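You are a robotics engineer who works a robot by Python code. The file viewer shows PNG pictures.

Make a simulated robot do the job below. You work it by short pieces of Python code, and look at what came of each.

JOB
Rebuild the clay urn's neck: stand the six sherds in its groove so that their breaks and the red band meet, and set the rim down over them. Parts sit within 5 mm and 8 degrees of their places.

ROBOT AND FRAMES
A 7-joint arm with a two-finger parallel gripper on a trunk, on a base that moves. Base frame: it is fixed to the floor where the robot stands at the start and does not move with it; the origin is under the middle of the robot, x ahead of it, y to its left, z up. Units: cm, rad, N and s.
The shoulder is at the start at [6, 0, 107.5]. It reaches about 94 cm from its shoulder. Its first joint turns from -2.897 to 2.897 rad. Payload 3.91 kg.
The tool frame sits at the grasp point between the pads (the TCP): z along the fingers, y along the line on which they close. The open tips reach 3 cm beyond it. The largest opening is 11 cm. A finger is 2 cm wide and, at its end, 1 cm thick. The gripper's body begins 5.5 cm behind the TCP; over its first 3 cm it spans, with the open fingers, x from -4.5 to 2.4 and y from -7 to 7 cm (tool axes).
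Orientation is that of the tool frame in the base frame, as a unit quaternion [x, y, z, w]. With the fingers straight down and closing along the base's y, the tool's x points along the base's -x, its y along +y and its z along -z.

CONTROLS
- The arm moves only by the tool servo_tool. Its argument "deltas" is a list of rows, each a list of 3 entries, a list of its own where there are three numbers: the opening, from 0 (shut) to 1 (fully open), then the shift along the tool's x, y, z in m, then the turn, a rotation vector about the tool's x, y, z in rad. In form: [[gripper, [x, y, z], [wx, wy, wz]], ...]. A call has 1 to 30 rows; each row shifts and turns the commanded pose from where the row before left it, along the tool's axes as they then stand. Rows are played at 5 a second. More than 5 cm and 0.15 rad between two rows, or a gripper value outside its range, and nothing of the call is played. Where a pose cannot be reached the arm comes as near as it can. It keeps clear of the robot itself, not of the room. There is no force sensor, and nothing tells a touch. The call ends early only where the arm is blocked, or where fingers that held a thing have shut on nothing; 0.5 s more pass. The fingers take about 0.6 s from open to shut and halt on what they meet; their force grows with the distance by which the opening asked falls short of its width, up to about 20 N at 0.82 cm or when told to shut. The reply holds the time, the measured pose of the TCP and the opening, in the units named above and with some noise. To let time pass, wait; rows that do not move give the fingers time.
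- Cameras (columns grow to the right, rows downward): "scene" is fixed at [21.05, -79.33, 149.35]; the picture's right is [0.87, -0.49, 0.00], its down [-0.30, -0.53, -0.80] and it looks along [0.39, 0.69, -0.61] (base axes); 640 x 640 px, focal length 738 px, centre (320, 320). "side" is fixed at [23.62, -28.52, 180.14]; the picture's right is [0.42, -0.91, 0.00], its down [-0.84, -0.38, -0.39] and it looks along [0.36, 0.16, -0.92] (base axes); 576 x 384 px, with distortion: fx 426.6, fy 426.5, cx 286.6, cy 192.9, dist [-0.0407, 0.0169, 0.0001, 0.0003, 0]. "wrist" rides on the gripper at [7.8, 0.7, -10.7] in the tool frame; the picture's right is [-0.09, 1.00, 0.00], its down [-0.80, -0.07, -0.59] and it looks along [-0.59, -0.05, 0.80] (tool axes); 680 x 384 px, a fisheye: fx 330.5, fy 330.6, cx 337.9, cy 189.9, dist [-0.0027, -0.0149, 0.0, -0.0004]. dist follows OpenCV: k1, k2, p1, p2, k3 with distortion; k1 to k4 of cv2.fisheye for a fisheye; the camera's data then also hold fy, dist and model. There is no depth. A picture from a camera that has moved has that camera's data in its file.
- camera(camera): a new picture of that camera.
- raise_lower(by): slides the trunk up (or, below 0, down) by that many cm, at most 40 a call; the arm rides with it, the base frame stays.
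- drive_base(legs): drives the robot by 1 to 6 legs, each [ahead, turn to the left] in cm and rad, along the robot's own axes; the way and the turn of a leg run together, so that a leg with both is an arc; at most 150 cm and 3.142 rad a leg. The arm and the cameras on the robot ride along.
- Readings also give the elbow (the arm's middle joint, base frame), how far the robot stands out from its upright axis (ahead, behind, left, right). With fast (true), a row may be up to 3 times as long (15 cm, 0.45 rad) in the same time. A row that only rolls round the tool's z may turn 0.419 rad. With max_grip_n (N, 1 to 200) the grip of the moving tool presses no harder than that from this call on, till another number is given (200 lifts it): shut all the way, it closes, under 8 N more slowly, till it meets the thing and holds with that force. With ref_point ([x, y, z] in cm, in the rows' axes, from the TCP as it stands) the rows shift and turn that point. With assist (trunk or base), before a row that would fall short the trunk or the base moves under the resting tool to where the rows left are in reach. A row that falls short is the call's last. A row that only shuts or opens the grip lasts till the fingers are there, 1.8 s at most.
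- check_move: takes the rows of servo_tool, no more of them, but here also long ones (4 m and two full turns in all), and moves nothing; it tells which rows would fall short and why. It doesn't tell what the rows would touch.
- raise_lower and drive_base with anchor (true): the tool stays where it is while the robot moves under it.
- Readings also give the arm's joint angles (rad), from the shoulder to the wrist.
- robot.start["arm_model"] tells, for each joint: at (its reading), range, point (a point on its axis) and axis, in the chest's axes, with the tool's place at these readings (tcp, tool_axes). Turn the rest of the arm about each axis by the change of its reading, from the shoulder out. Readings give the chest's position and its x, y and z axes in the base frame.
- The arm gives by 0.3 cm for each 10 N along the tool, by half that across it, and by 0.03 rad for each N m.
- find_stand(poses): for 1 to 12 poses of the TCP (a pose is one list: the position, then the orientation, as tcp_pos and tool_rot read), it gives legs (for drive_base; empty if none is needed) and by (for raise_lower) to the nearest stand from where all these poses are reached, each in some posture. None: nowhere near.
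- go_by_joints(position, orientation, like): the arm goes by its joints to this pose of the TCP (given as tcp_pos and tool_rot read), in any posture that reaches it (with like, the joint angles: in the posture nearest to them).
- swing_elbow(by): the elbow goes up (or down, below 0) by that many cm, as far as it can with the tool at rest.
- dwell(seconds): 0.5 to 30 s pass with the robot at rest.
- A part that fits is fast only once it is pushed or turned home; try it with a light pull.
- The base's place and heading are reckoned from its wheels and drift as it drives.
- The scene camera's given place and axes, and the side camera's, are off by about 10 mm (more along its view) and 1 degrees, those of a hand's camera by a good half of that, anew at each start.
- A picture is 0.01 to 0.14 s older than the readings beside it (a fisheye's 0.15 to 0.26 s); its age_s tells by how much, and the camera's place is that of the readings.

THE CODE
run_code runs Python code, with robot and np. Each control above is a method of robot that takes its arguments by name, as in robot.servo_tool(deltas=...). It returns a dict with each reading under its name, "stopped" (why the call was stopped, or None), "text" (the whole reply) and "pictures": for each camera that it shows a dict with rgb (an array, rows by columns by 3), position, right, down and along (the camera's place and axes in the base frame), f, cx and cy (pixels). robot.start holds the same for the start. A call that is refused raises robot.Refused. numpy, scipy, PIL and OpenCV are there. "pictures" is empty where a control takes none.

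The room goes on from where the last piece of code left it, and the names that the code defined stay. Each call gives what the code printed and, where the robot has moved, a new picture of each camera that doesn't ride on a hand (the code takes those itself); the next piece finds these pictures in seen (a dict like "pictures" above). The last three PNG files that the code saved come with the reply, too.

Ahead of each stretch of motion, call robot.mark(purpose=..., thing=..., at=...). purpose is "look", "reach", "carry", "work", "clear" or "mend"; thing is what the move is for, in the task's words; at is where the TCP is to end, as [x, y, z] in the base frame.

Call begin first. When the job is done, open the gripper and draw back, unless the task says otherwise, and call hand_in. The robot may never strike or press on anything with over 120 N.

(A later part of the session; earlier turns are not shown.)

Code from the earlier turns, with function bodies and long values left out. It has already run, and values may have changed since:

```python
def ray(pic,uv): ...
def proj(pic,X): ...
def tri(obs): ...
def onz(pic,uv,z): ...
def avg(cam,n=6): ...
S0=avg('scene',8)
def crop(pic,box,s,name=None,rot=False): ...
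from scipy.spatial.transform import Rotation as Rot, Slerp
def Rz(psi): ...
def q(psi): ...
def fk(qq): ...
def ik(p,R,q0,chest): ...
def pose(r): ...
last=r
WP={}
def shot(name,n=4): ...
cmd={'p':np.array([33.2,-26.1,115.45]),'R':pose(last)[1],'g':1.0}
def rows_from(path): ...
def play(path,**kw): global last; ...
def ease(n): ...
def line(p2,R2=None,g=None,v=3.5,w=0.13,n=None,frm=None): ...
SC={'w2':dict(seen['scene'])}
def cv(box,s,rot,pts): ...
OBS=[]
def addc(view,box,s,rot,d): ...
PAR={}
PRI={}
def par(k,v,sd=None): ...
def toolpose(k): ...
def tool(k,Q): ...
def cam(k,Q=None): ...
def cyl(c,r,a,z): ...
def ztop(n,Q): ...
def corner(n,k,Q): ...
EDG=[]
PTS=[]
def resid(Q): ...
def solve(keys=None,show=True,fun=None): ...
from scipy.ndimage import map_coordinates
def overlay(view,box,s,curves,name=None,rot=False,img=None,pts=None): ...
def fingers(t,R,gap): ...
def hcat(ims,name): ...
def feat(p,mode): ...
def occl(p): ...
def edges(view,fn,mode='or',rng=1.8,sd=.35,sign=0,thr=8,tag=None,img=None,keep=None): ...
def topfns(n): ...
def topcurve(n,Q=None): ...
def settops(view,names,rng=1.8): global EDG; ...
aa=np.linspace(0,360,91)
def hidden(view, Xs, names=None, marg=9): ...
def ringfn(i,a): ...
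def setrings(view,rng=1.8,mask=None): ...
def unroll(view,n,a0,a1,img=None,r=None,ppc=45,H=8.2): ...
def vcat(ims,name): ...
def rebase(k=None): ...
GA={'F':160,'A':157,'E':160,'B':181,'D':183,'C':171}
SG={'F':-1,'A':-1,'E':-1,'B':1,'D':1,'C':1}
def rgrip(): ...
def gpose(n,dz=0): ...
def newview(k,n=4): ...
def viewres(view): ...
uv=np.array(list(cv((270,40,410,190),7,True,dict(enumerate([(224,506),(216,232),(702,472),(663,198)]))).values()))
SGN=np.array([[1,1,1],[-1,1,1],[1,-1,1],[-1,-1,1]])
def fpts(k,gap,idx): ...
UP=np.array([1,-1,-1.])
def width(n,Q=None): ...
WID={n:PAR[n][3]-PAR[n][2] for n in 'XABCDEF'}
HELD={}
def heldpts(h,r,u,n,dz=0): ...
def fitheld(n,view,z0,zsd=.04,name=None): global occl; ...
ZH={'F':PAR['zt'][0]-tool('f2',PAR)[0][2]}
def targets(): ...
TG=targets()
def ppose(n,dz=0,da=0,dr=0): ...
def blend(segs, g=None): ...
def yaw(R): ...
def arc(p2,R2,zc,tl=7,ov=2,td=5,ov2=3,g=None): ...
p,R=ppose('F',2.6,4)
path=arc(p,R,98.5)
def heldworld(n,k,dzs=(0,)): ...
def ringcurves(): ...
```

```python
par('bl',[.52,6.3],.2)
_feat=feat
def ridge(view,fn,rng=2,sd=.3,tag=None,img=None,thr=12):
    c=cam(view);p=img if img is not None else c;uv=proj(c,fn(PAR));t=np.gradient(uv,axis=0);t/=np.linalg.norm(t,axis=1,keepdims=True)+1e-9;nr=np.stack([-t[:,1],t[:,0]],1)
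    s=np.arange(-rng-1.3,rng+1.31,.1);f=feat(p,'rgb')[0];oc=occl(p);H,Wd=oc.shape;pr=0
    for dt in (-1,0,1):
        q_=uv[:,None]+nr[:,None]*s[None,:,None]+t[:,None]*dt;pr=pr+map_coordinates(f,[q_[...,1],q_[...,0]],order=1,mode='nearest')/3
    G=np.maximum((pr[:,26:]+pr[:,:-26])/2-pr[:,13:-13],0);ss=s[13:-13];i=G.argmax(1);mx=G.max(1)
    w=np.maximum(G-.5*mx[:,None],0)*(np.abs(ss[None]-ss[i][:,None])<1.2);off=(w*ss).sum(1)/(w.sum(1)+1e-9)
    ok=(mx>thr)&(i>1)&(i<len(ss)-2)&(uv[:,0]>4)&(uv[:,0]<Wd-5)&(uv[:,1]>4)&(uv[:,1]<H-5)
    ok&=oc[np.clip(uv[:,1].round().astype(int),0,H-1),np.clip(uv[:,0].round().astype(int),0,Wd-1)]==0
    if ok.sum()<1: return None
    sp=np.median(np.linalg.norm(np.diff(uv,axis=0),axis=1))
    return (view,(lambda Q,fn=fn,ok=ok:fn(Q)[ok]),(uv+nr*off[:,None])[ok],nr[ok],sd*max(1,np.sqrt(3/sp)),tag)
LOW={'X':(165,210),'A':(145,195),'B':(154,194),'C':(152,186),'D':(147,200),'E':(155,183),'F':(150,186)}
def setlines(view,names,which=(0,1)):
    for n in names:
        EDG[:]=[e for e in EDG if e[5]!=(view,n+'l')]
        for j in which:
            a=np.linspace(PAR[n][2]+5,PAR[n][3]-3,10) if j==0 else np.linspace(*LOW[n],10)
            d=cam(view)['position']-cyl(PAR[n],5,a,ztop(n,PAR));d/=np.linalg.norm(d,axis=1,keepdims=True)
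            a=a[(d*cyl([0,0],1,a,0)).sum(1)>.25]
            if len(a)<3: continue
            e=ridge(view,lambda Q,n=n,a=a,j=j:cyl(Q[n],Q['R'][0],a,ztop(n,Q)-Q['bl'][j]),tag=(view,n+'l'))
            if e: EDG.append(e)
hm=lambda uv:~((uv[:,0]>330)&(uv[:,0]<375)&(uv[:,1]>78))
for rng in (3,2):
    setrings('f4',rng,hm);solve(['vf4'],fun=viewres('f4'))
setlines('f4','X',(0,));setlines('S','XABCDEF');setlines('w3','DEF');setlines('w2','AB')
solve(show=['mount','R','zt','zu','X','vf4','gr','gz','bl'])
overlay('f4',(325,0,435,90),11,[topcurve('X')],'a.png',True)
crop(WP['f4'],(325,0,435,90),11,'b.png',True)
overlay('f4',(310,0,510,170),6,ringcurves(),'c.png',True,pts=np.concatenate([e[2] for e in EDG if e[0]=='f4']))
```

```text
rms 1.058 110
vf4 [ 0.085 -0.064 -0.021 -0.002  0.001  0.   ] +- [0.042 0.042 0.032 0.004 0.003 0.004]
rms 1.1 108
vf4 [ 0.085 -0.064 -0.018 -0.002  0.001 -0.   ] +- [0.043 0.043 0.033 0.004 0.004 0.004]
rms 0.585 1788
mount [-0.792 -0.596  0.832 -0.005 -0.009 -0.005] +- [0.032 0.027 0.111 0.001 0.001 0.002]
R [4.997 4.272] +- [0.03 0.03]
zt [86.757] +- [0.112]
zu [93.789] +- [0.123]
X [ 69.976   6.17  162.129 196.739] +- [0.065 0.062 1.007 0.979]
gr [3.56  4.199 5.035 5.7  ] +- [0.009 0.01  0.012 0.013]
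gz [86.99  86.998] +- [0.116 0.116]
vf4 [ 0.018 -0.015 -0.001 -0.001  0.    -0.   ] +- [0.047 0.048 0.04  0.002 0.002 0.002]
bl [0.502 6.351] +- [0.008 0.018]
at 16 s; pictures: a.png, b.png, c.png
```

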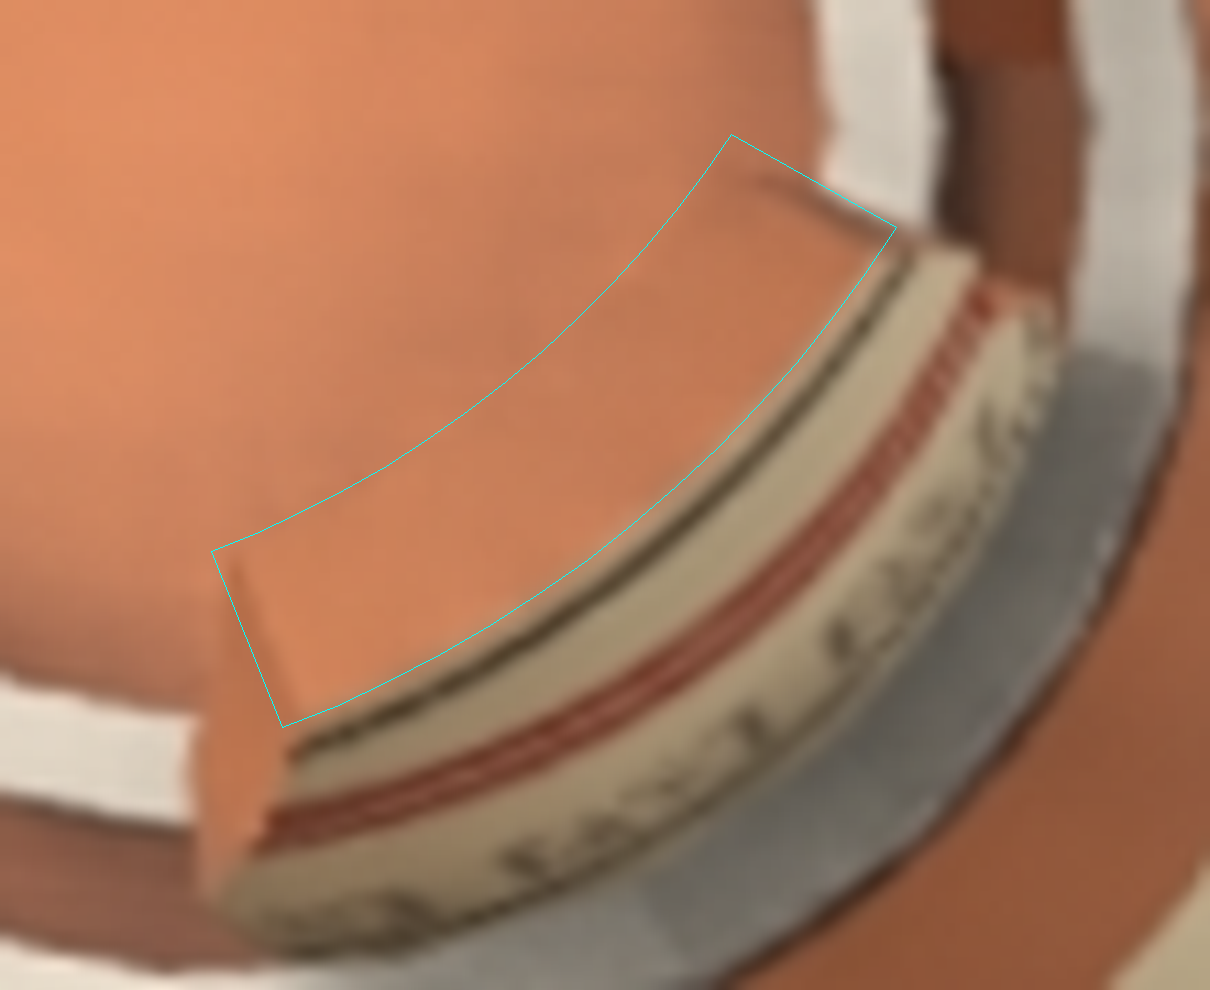

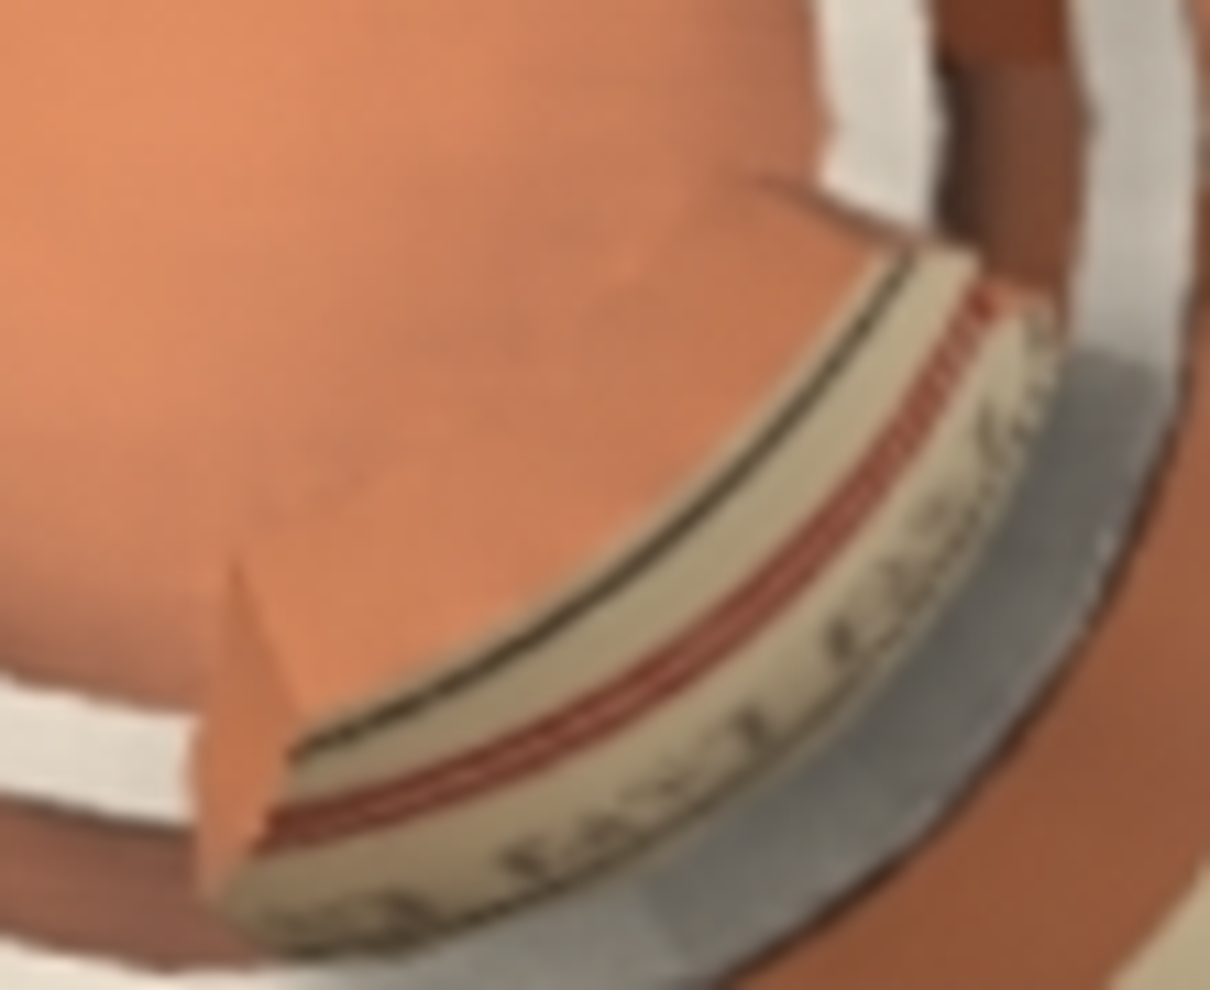

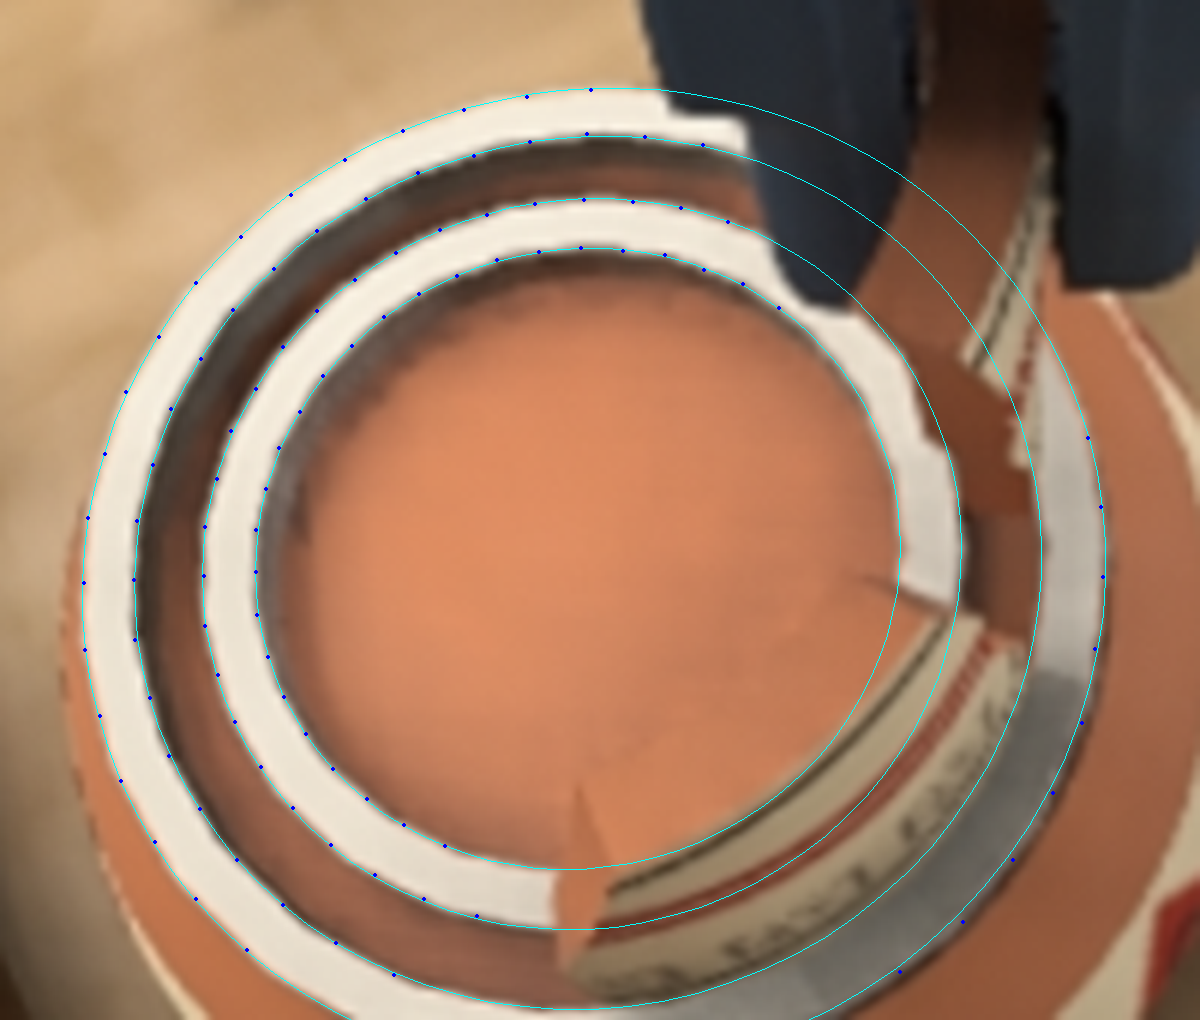

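```python
addc('f4',(325,0,435,90),11,True,{'X':[(310,717),(240,552),(881,248),(728,165)]})
solve(show=['mount','R','zt','zu','X','vf4','gr','gz'])
WID={n:PAR[n][3]-PAR[n][2] for n in 'XABCDEF'};print(WID,sum(WID.values()))
ZH['F']=PAR['zt'][0]-tool('f2',PAR)[0][2]
fitheld('F','f4',ZH['F'])
TG=targets();print(TG)
def where(n,k):
    t,R=tool(k,PAR);h=HELD[n];U=PAR['X']
    for nm,dz in(('top',0),('bottom',-7.6)):
        X=heldpts(h,PAR['R'].mean(),[0,.5,1],n,dz)@R.T+t
        print(nm,'dr',(np.hypot(X[:,0]-U[0],X[:,1]-U[1])-PAR['gr'][1:3].mean()).round(3),'ang err',((np.degrees(np.arctan2(X[:,1]-U[1],X[:,0]-U[0]))-TG[n]-WID[n]*np.array([0,.5,1])+180)%360-180).round(2),'dz',(X[:,2]-dz-PAR['zu'][0]).round(2))
where('F','f4')
# bottom corners of the held sherd, in the hand
c=cam('T');uv=np.array(list(cv((290,70,400,220),7,True,{0:(345,950),1:(440,950)}).values()));d=ray(c,uv);Xb=(c['position']+d*((7.6-HELD['F'][2]-c['position'][2])/d[:,2:]))*UP-[*HELD['F'][:2],0]
print('bottom corner r',np.hypot(Xb[:,0],Xb[:,1]),np.degrees(np.arctan2(Xb[:,1],Xb[:,0]))-HELD['F'][3])
rebase('f4');p,R=ppose('F',1.15,1.5,-.015)
play(line(p,R,n=4))
def look(k,n,mask=hm,names='X'):
    newview(k,3)
    for rng in (3,2):
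        setrings(k,rng,mask);setlines(k,'X',(0,))
        solve(['v'+k],fun=viewres2(k),show=rng==2)
    where(n,k)
def viewres2(view):
    def f(Q):
        c=cam(view,Q);res=[((proj(c,e[1](Q))-e[2])*e[3]).sum(1)/e[4] for e in EDG if e[0]==view]
        res+=[(proj(c,corner(n,k,Q))[0]-uv)/.5 for v,n,k,uv in OBS if v==view]
        res.append(Q['v'+view]/np.array([.08]*3+[.002]*3));return np.concatenate(res)
    return f
look('f5','F');SC['f5']=avg('scene',3)
overlay('f5',(290,0,510,200),5,[topcurve('X')]+ringcurves()+heldworld('F','f5'),'a.png',True)
overlay('S',(265,190,365,290),9,[topcurve('X')]+heldworld('F','f5',(0,-7.6)),'b.png',img=SC['f5'])
```

```text
rms 0.59 1796
mount [-0.795 -0.592  0.832 -0.005 -0.009 -0.005] +- [0.033 0.027 0.111 0.001 0.001 0.002]
R [5.005 4.281] +- [0.023 0.023]
zt [86.759] +- [0.113]
zu [93.792] +- [0.12]
X [ 69.965   6.169 163.29  195.672] +- [0.064 0.06  0.354 0.372]
gr [3.561 4.199 5.035 5.7  ] +- [0.009 0.01  0.012 0.012]
gz [86.985 86.993] +- [0.117 0.117]
vf4 [ 0.021 -0.014  0.003 -0.002  0.001 -0.   ] +- [0.048 0.048 0.04  0.002 0.002 0.002]
{'X': np.float64(32.38229394013314), 'A': np.float64(50.244439930449204), 'B': np.float64(51.3692912467595), 'C': np.float64(65.23768911290492), 'D': np.float64(61.20512619874276), 'E': np.float64(43.28338178521341), 'F': np.float64(51.30858577225655)} 355.0308079864595
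rms 2.033 58
rms 1.557 56
rms 1.081 52
held F [ 0.02  -4.576 -0.308 59.021] expected [ 0.    -4.584 -0.326 59.478]
{'F': np.float64(196.38178570467716), 'A': np.float64(248.40025605029663), 'E': np.float64(299.3545805541088), 'C': np.float64(343.34784691268516), 'D': np.float64(409.295420598953), 'B': np.float64(471.2104313710587)}
top dr [-0.031  0.103  0.22 ] ang err [7.66 7.55 6.77] dz [3. 3. 3.]
bottom dr [-0.035  0.1    0.218] ang err [7.66 7.57 6.81] dz [3. 3. 3.]
bottom corner r [4.19901726 4.95447235] [18.39876433 19.61992463]
t 17.7 tcp [66.75  2.6  94.97] err [-0.23 -0.12 -0.28] rot err deg [ 0.07 -0.15  0.28] gap 0.81 stopped None
f5 cam in tool [  7.813   1.02  -10.867] [[-0.0882, 0.9961, -0.0003], [-0.8018, -0.0712, -0.5933], [-0.591, -0.052, 0.805]]
rms 0.587 104
rms 0.732 113
vf5 [ 0.137  0.036  0.003 -0.002  0.002 -0.   ] +- [0.01  0.022 0.024 0.002 0.001 0.002]
top dr [ 0.05   0.021 -0.008] ang err [0.99 0.93 1.04] dz [0.9 0.9 0.9]
bottom dr [ 0.051  0.021 -0.007] ang err [1.   0.94 1.04] dz [0.9 0.9 0.9]
at 18 s; pictures: scene, side, a.png, b.png
```

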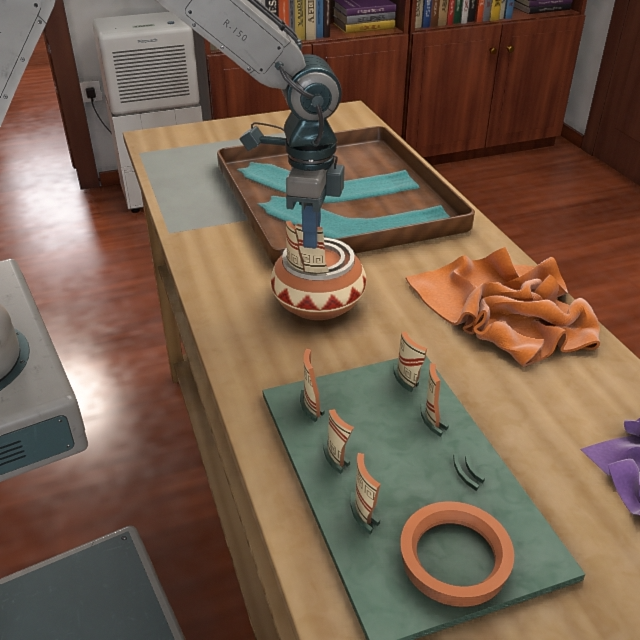

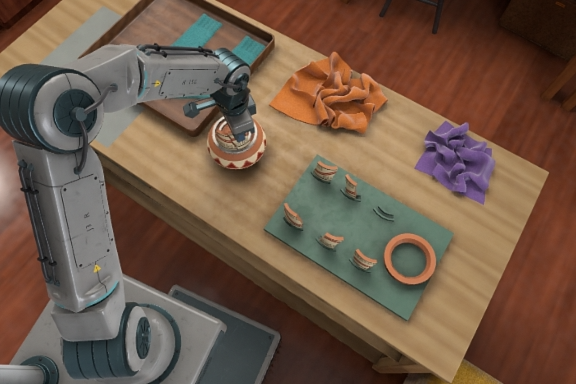

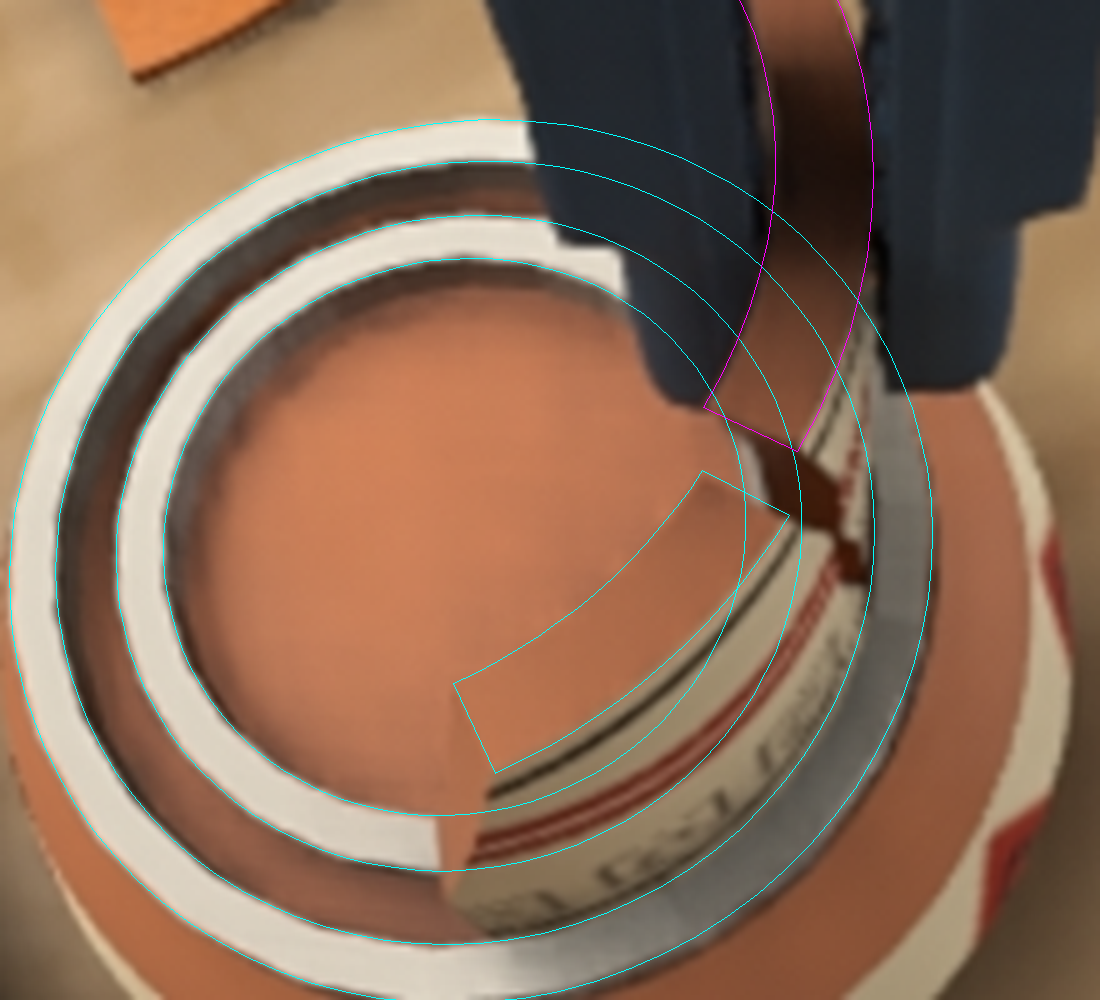

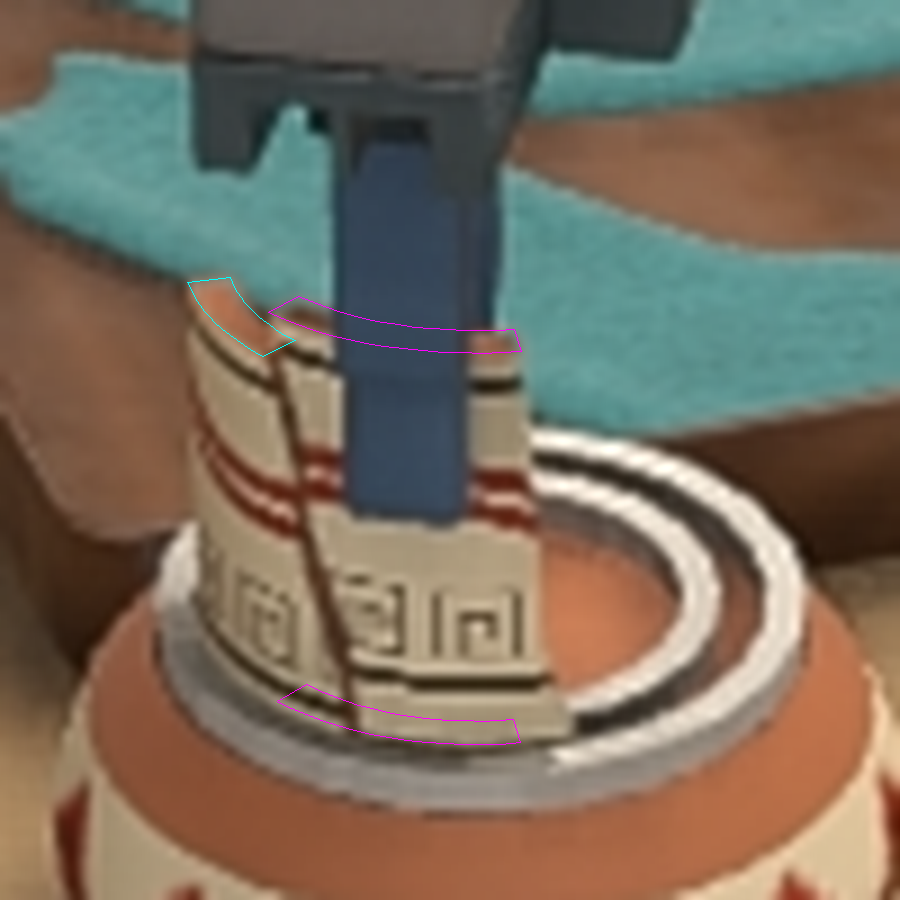

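```python
def profile(view,img,n,dzs,a0,a1,ch=None):
    a=np.arange(a0,a1,.1);A,Z=np.meshgrid(a,ztop(n,PAR)-np.array(dzs));uv=proj(cam(view),cyl(PAR[n],PAR['R'][0],A,Z).reshape(-1,3)).reshape(A.shape+(2,))
    f=img['rgbf'];f=f[...,1] if ch is None else ch(f)
    return a,map_coordinates(f,[uv[...,1],uv[...,0]],order=1)
def edgeang(view,img,n,dz,a0,a1,sign,ch=None):
    a,p=profile(view,img,n,[dz-.12,dz,dz+.12],a0,a1,ch);p=p.mean(0);g=sign*(p[20:]-p[:-20]);w=np.maximum(g-.7*g.max(),0);return (w*a[10:-10]).sum()/w.sum()
for dz,ax in ((1.0,198),(1.6,199),(3.8,204),(4.2,206)):
    x=edgeang('S',S0,'X',dz,ax-5,ax+5,-1);f=edgeang('S',SC['f5'],'X',dz-.9,ax-2,ax+8,1);print(dz,round(x,2),round(f,2),round(f-x,2))
hcat([unroll('S','X',170,270,img=SC['f5'],ppc=70),unroll('S','X',170,270,ppc=70)],'a.png')
```

```text
1.0 199.41 201.75 2.33
1.6 201.53 203.95 2.42
3.8 205.25 207.08 1.83
4.2 206.34 207.78 1.45
at 18 s; pictures: a.png
```

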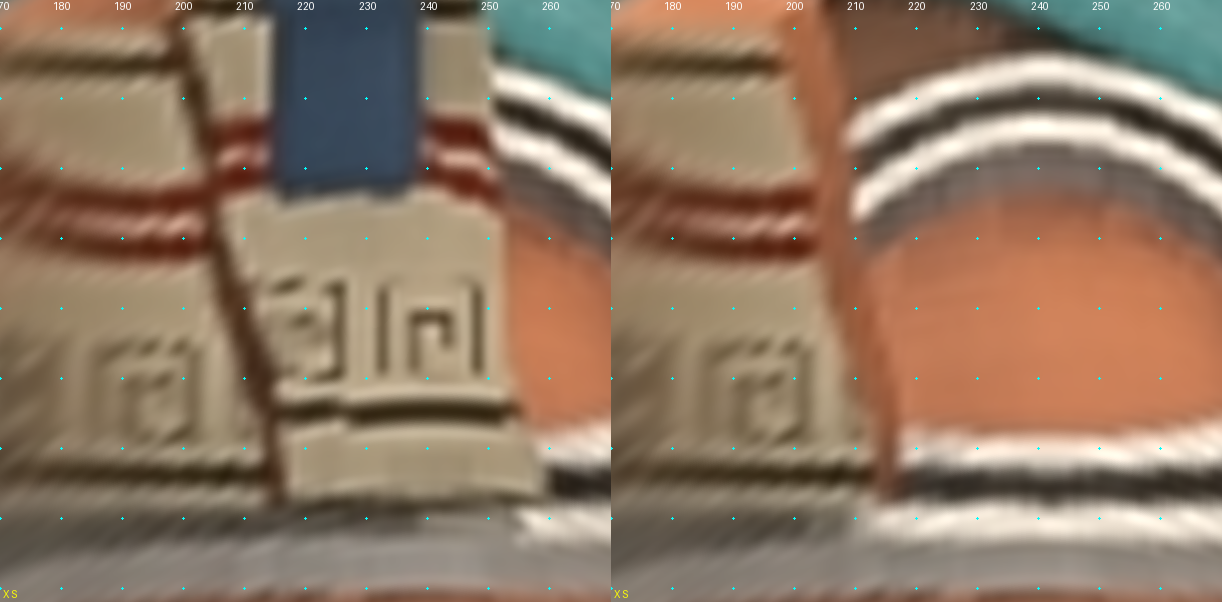

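```python
rebase('f5');p,R=ppose('F',-.08,0,.005)
print(cmd['p'],p)
play(line(p,R,n=4))
newview('f6',3);h_before=HELD['F'].copy()
look('f6','F');SC['f6']=avg('scene',3)
overlay('f6',(290,0,510,220),5,[topcurve('X')]+ringcurves()+heldworld('F','f6'),'a.png',True)
hcat([crop(SC['f6'],(265,190,365,290),7),unroll('S','X',170,270,img=SC['f6'],ppc=70)],'b.png')
```

```text
[66.94302368  2.74840842 95.00304782] [66.87662857  2.78574566 94.01991979]
t 18.8 tcp [66.91  2.68 94.08] err [ 0.03 -0.11  0.06] rot err deg [ 0.11 -0.04 -0.33] gap 0.81 stopped None
f6 cam in tool [  7.838   0.9   -10.853] [[-0.0866, 0.9963, 0.0015], [-0.8009, -0.0687, -0.5948], [-0.5925, -0.0528, 0.8039]]
f6 cam in tool [  7.838   0.9   -10.853] [[-0.0866, 0.9963, 0.0015], [-0.8009, -0.0687, -0.5948], [-0.5925, -0.0528, 0.8039]]
rms 0.929 116
rms 0.912 115
vf6 [ 0.011  0.049  0.122 -0.002 -0.     0.   ] +- [0.01  0.021 0.02  0.002 0.001 0.002]
top dr [-0.04 -0.02  0.01] ang err [0.11 0.42 0.59] dz [0.13 0.13 0.14]
bottom dr [-0.045 -0.019  0.015] ang err [0.25 0.57 0.73] dz [0.13 0.13 0.14]
at 19 s; pictures: scene, side, a.png, b.png
```

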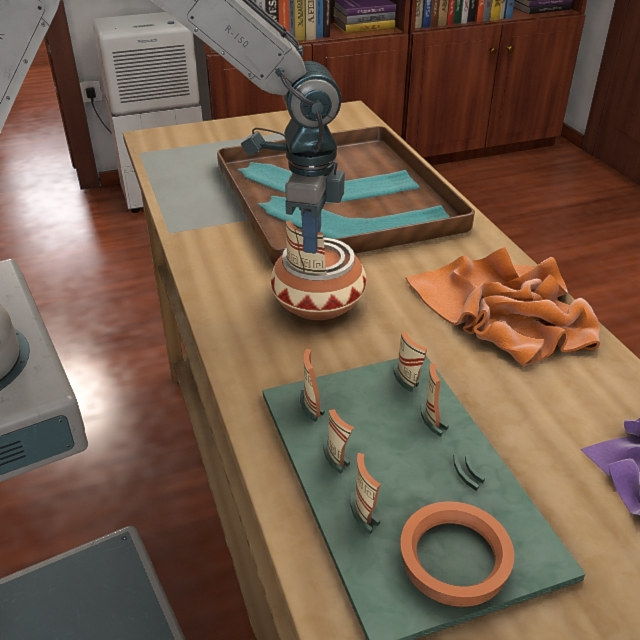

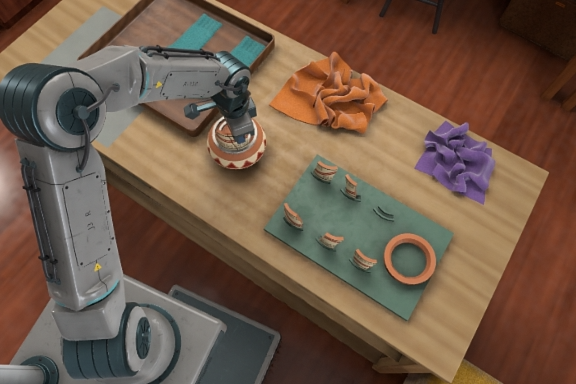

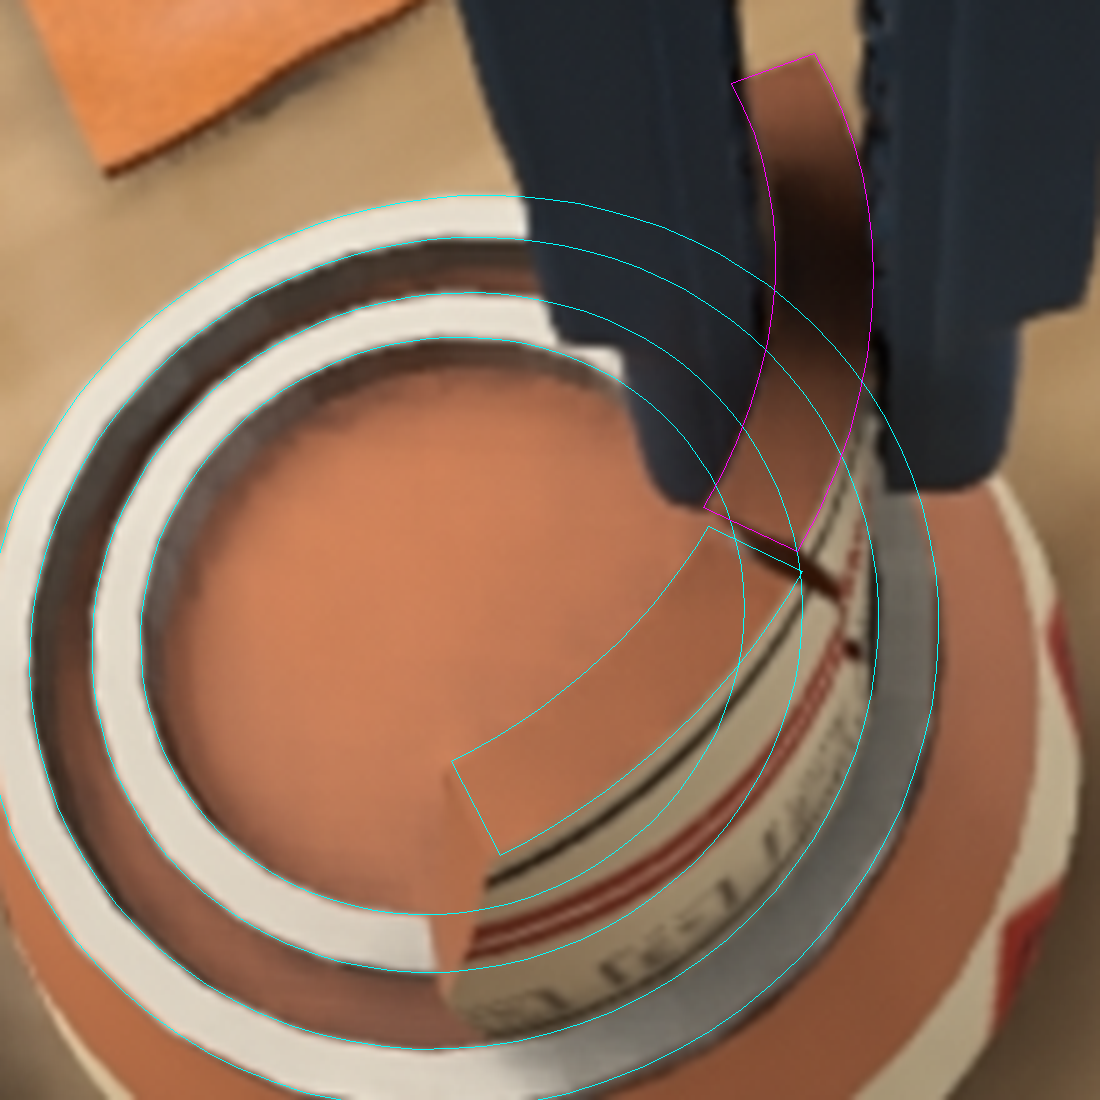

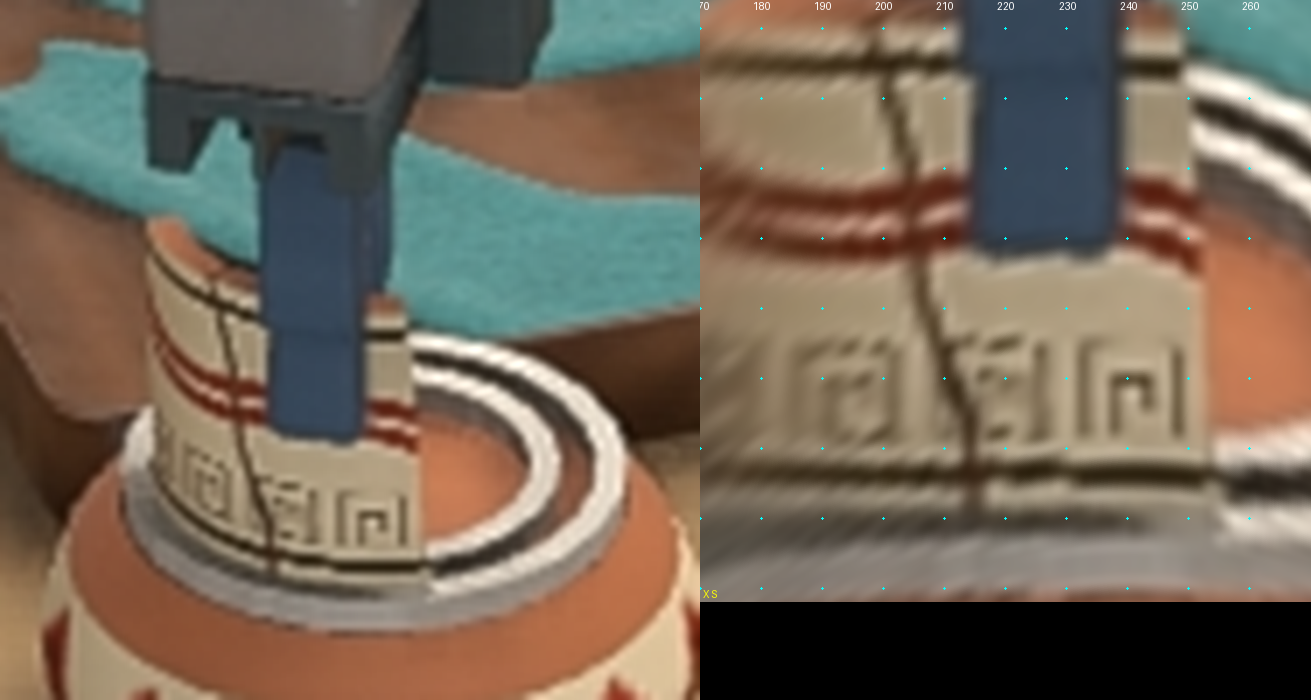

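```python
OP=2.8/11
def release(thing):
    robot.mark(purpose='clear',thing=thing,at=[float(x) for x in cmd['p']+[0,0,5]])
    play([(cmd['p'],cmd['R'],OP)])
def fetchpath(n,zc=99.5):
    p2,R2=gpose(n,-.1);p=cmd['p'];dy=np.radians(yaw(R2)-yaw(cmd['R']))
    rest=Rot.from_matrix(R2@(Rot.from_rotvec([0,0,dy]).as_matrix()@cmd['R']).T).as_rotvec()
    dxy=np.r_[(p2-p)[:2],0];m=max(4,int(np.ceil(np.pi/2*max(np.linalg.norm(dxy)/4.2,abs(dy)/.145))))
    a=4;b=a+m
    return blend([(0,6,[0,0,zc-p[2]],None),(a,b,dxy,[0,0,dy]),(a,b,[0,0,0],rest),(b-5,b+4,[0,0,p2[2]-zc],None)])
release('first sherd')
path=fetchpath('A')
for x in path: print(x[0].round(1),round(yaw(x[1])))
ck=robot.check_move(deltas=rows_from(path))['text'];print(ck)
assert 'every row is in reach' in ck
robot.mark(purpose='reach',thing='second sherd',at=[float(x) for x in path[-1][0]])
play(path)
def atgrasp(k,n,others=''):
    newview(k,3)
    for rng in (6,3,2):
        settops(k,n,rng)
        if others: settops(k,others,min(rng,3))
        solve(['v'+k],fun=viewres2(k),show=rng==2)
    t,R=tool(k,PAR);p,R2=gpose(n);print('grasp point in tool frame',(R.T@(p-t)).round(3),'yaw err',round(yaw(R)-yaw(R2),2))
    ZH[n]=PAR['zt'][0]-t[2]
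    overlay(k,(0,0,680,300),2,[topcurve(m) for m in n+others]+fingers(t,R,2.95),'a.png',True)
atgrasp('a1','A')
SC['a1']=avg('scene',3)
hcat([crop(SC['a1'],(265,200,365,290),7),unroll('S','X',170,270,img=SC['a1'],ppc=70)],'b.png')
```

```text
t 19.3 tcp [66.92  2.7  94.07] err [ 0.04 -0.09  0.05] rot err deg [ 0.   -0.   -0.33] gap 2.79 stopped None
[66.9  2.8 94.4] 137
[66.9  2.8 95.4] 137
[66.9  2.8 96.8] 137
[66.9  2.8 98.1] 137
[66.7  2.6 99.1] 136
[66.4  1.9 99.5] 134
[65.7  0.8 99.5] 130
[64.9 -0.6 99.5] 124
[63.9 -2.3 99.5] 117
[62.8 -4.1 99.5] 110
[61.7 -6.1 99.5] 102
[60.5 -8.1 99.5] 94
[ 59.4 -10.   99.5] 87
[ 58.4 -11.7  99.1] 80
[ 57.6 -13.1  98. ] 75
[ 57.  -14.1  96.3] 70
[ 56.6 -14.8  94.2] 68
[ 56.4 -15.   92. ] 67
[ 56.4 -15.   89.9] 67
[ 56.4 -15.   88.2] 67
[ 56.4 -15.   87. ] 67
[ 56.4 -15.   86.7] 67
every row is in reach
t 24.2 tcp [ 56.32 -14.78  86.71] err [-0.13  0.24  0.05] rot err deg [ 0.16 -0.03 -0.26] gap 2.79 stopped None
a1 cam in tool [  7.774   0.791 -10.819] [[-0.089, 0.9961, 0.0005], [-0.801, -0.0713, -0.5945], [-0.5921, -0.0533, 0.8041]]
rms 3.887 34
rms 0.515 33
rms 0.542 33
va1 [ 0.091 -0.059 -0.019  0.     0.    -0.001] +- [0.018 0.037 0.048 0.002 0.002 0.002]
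grasp point in tool frame [-0.154  0.107 -0.057] yaw err -0.35
at 24 s; pictures: scene, side, a.png, b.png
```

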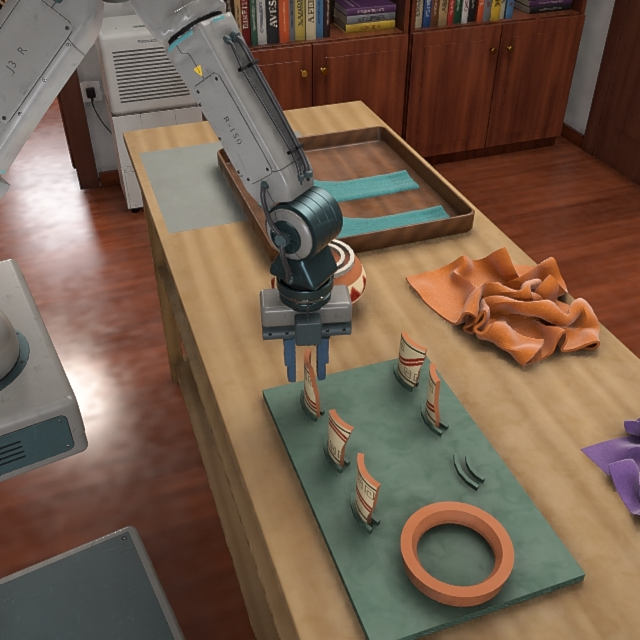

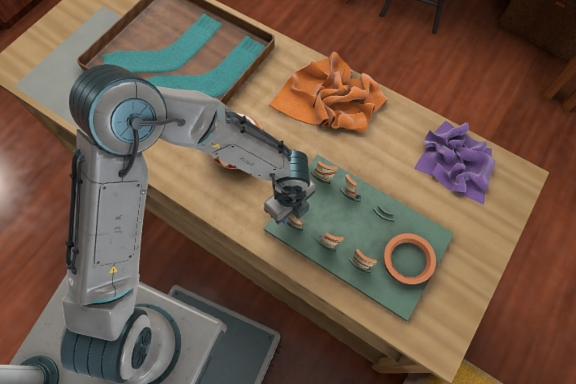

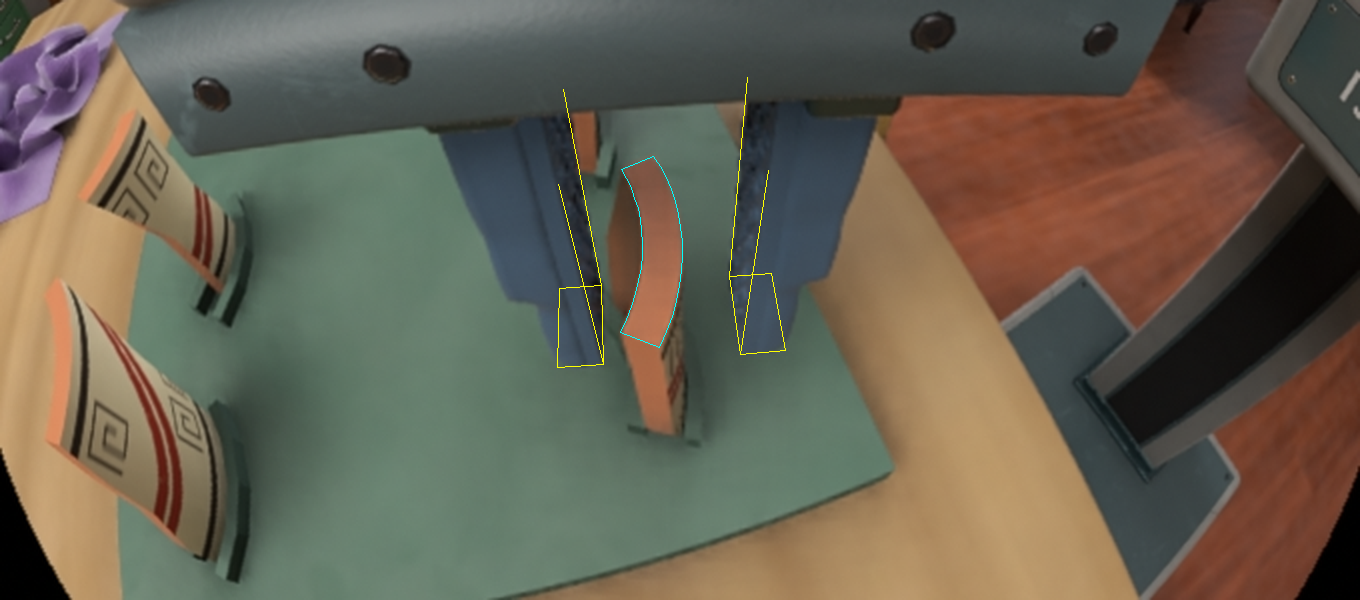

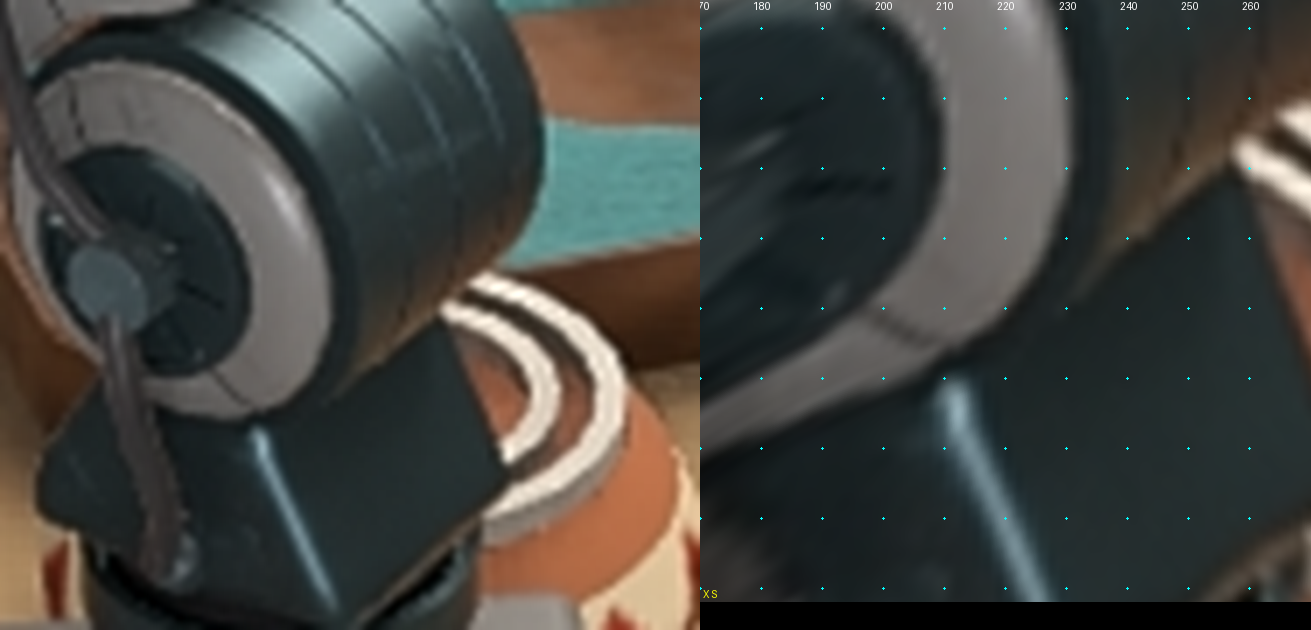

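```python
from scipy.spatial import cKDTree
DEP=[0,1.5,3,4.5,6,7.6]
BR={'F':[0,5,7,11.5,17.5,19],'A':[0,1.7,3.3,4.3,6.5,11],'E':[0,7,13.5,17.5,19.5,21],'C':[0,1,2.5,5.5,10,13],'D':[0,-2,-4,-7,-11,-14],'B':[0,-1.5,-5,-7.5,-10,-13],'X':[0,-6,-12,-15,-16,-18]}
NX=dict(zip('XFAECDB','FAECDBX'))
def cloud(n,c,a0,z):
    out=[]
    for d in np.linspace(0,7.6,39):
        a=np.linspace(a0+np.interp(d,DEP,BR[n]),a0+WID[n]+np.interp(d,DEP,BR[NX[n]]),25)
        for r_ in (4.28,4.64,5.): out.append(cyl(c,r_,a,z-d))
    return np.concatenate(out)
ONMAT=list('ABCDE');PLACED=['X','Fp'];PAR['Fp']=np.array([*PAR['X'][:2],TG['F']+.4,TG['F']+WID['F']+.4])
def clear(path,n):
    T=cKDTree(np.concatenate([cloud(m[0],PAR[m],PAR[m][2],ztop(m,PAR)) for m in PLACED+[x for x in ONMAT if x!=n]]))
    h=HELD[n];C=cloud(n,h,h[3],h[2])*UP
    return np.round([T.query(C@R.T+p)[0].min() for p,R,g in path],1)
def grip(n,k):
    rebase(k);p,R=gpose(n);p[2]=cmd['p'][2]
    play([(p,R,1.9/11),(p,R,0.)],max_grip_n=12)
    newview(k+'g',3);fitheld(n,k+'g',ZH[n],name='c.png')
def carrypath(p2,R2,zc,ctrl,tl=7,ov=2,td=6,ov2=5):
    p=cmd['p'];R=cmd['R'];dy=np.radians(yaw(R2)-yaw(R));rest=Rot.from_matrix(R2@(Rot.from_rotvec([0,0,dy]).as_matrix()@R).T).as_rotvec()
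    u=np.linspace(0,1,200)[:,None];B=(1-u)**2*p[:2]+2*u*(1-u)*np.array(ctrl[:2])+u**2*p2[:2];L=np.r_[0,np.cumsum(np.linalg.norm(np.diff(B,axis=0),axis=1))]
    m=int(np.ceil(np.pi/2*max(L[-1]/4.2,abs(dy)/.145)));a=tl-ov;b=a+m
    e=lambda t,a,b:(1-np.cos(np.pi*np.clip((t-a)/(b-a),0,1)))/2;out=[]
    for t in range(1,max(b,b-ov2+td)+1):
        s=e(t,a,b);z=p[2]+(zc-p[2])*e(t,0,tl)+(p2[2]-zc)*e(t,b-ov2,b-ov2+td)
        out.append((np.array([np.interp(s*L[-1],L,B[:,0]),np.interp(s*L[-1],L,B[:,1]),z]),Rot.from_rotvec(rest*s).as_matrix()@Rot.from_rotvec([0,0,dy*s]).as_matrix()@R,cmd['g']))
    return out
grip('A','a1')
p,R=ppose('A',1.8,4)
path=carrypath(p,R,98.5,p+cyl([0,0],10,yaw(R)+90+5,0))
print(len(path),clear(path,'A'))
ck=robot.check_move(deltas=rows_from(path))['text'];print(ck)
assert 'every row is in reach' in ck and clear(path,'A').min()>=.4
robot.mark(purpose='carry',thing='second sherd',at=[float(x) for x in ppose('A')[0]])
play(path);ONMAT.remove('A')
def show(k,n,a0=None):
    SC[k]=avg('scene',3)
    box=(270,0,510,220) if SG[n]<0 else (190,0,430,220)
    overlay(k,box,4,[topcurve(m) for m in PLACED]+ringcurves()+heldworld(n,k),'a.png',True)
    hcat([crop(SC[k],(265,190,375,290),6)]+([unroll('S','X',a0,a0+110,img=SC[k],ppc=65)] if a0 else []),'b.png')
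look('a2','A');show('a2','A',185)
```

```text
t 25.4 tcp [ 56.38 -15.12  86.59] err [-0.07 -0.1  -0.11] rot err deg [ 0.22 -0.13  0.16] gap 0.82 stopped None
a1g cam in tool [  7.987   0.796 -10.834] [[-0.0852, 0.9964, 0.0005], [-0.7993, -0.0681, -0.5971], [-0.5948, -0.0512, 0.8022]]
rms 0.75 60
rms 0.532 59
rms 0.507 59
held A [-0.038 -4.578  0.101 62.191] expected [ 0.    -4.584  0.056 62.561]
30 [ 5.1  5.4  5.7  6.1  6.5  7.2  7.7  8.1  8.5  9.3 10.2  9.1  8.   7.   6.3  6.   6.6  7.8  6.8  5.7  4.7  3.7  2.9  2.1  1.5  1.1  0.8  0.5  0.4  0.4]
every row is in reach
t 31.9 tcp [70.72  1.45 95.5 ] err [-0.02 -0.21  0.01] rot err deg [-0.22 -0.13  0.  ] gap 0.81 stopped None
a2 cam in tool [  7.677   0.844 -10.726] [[-0.0888, 0.996, -0.0013], [-0.7995, -0.072, -0.5964], [-0.594, -0.0519, 0.8028]]
rms 0.853 88
rms 1.108 91
va2 [ 0.059  0.107  0.105 -0.002  0.001 -0.   ] +- [0.027 0.028 0.029 0.003 0.002 0.002]
top dr [0.051 0.092 0.121] ang err [5.24 4.99 4.55] dz [1.88 1.89 1.89]
bottom dr [0.082 0.132 0.163] ang err [5.59 5.14 4.49] dz [1.88 1.89 1.89]
at 32 s; pictures: scene, side, c.png, a.png, b.png
```

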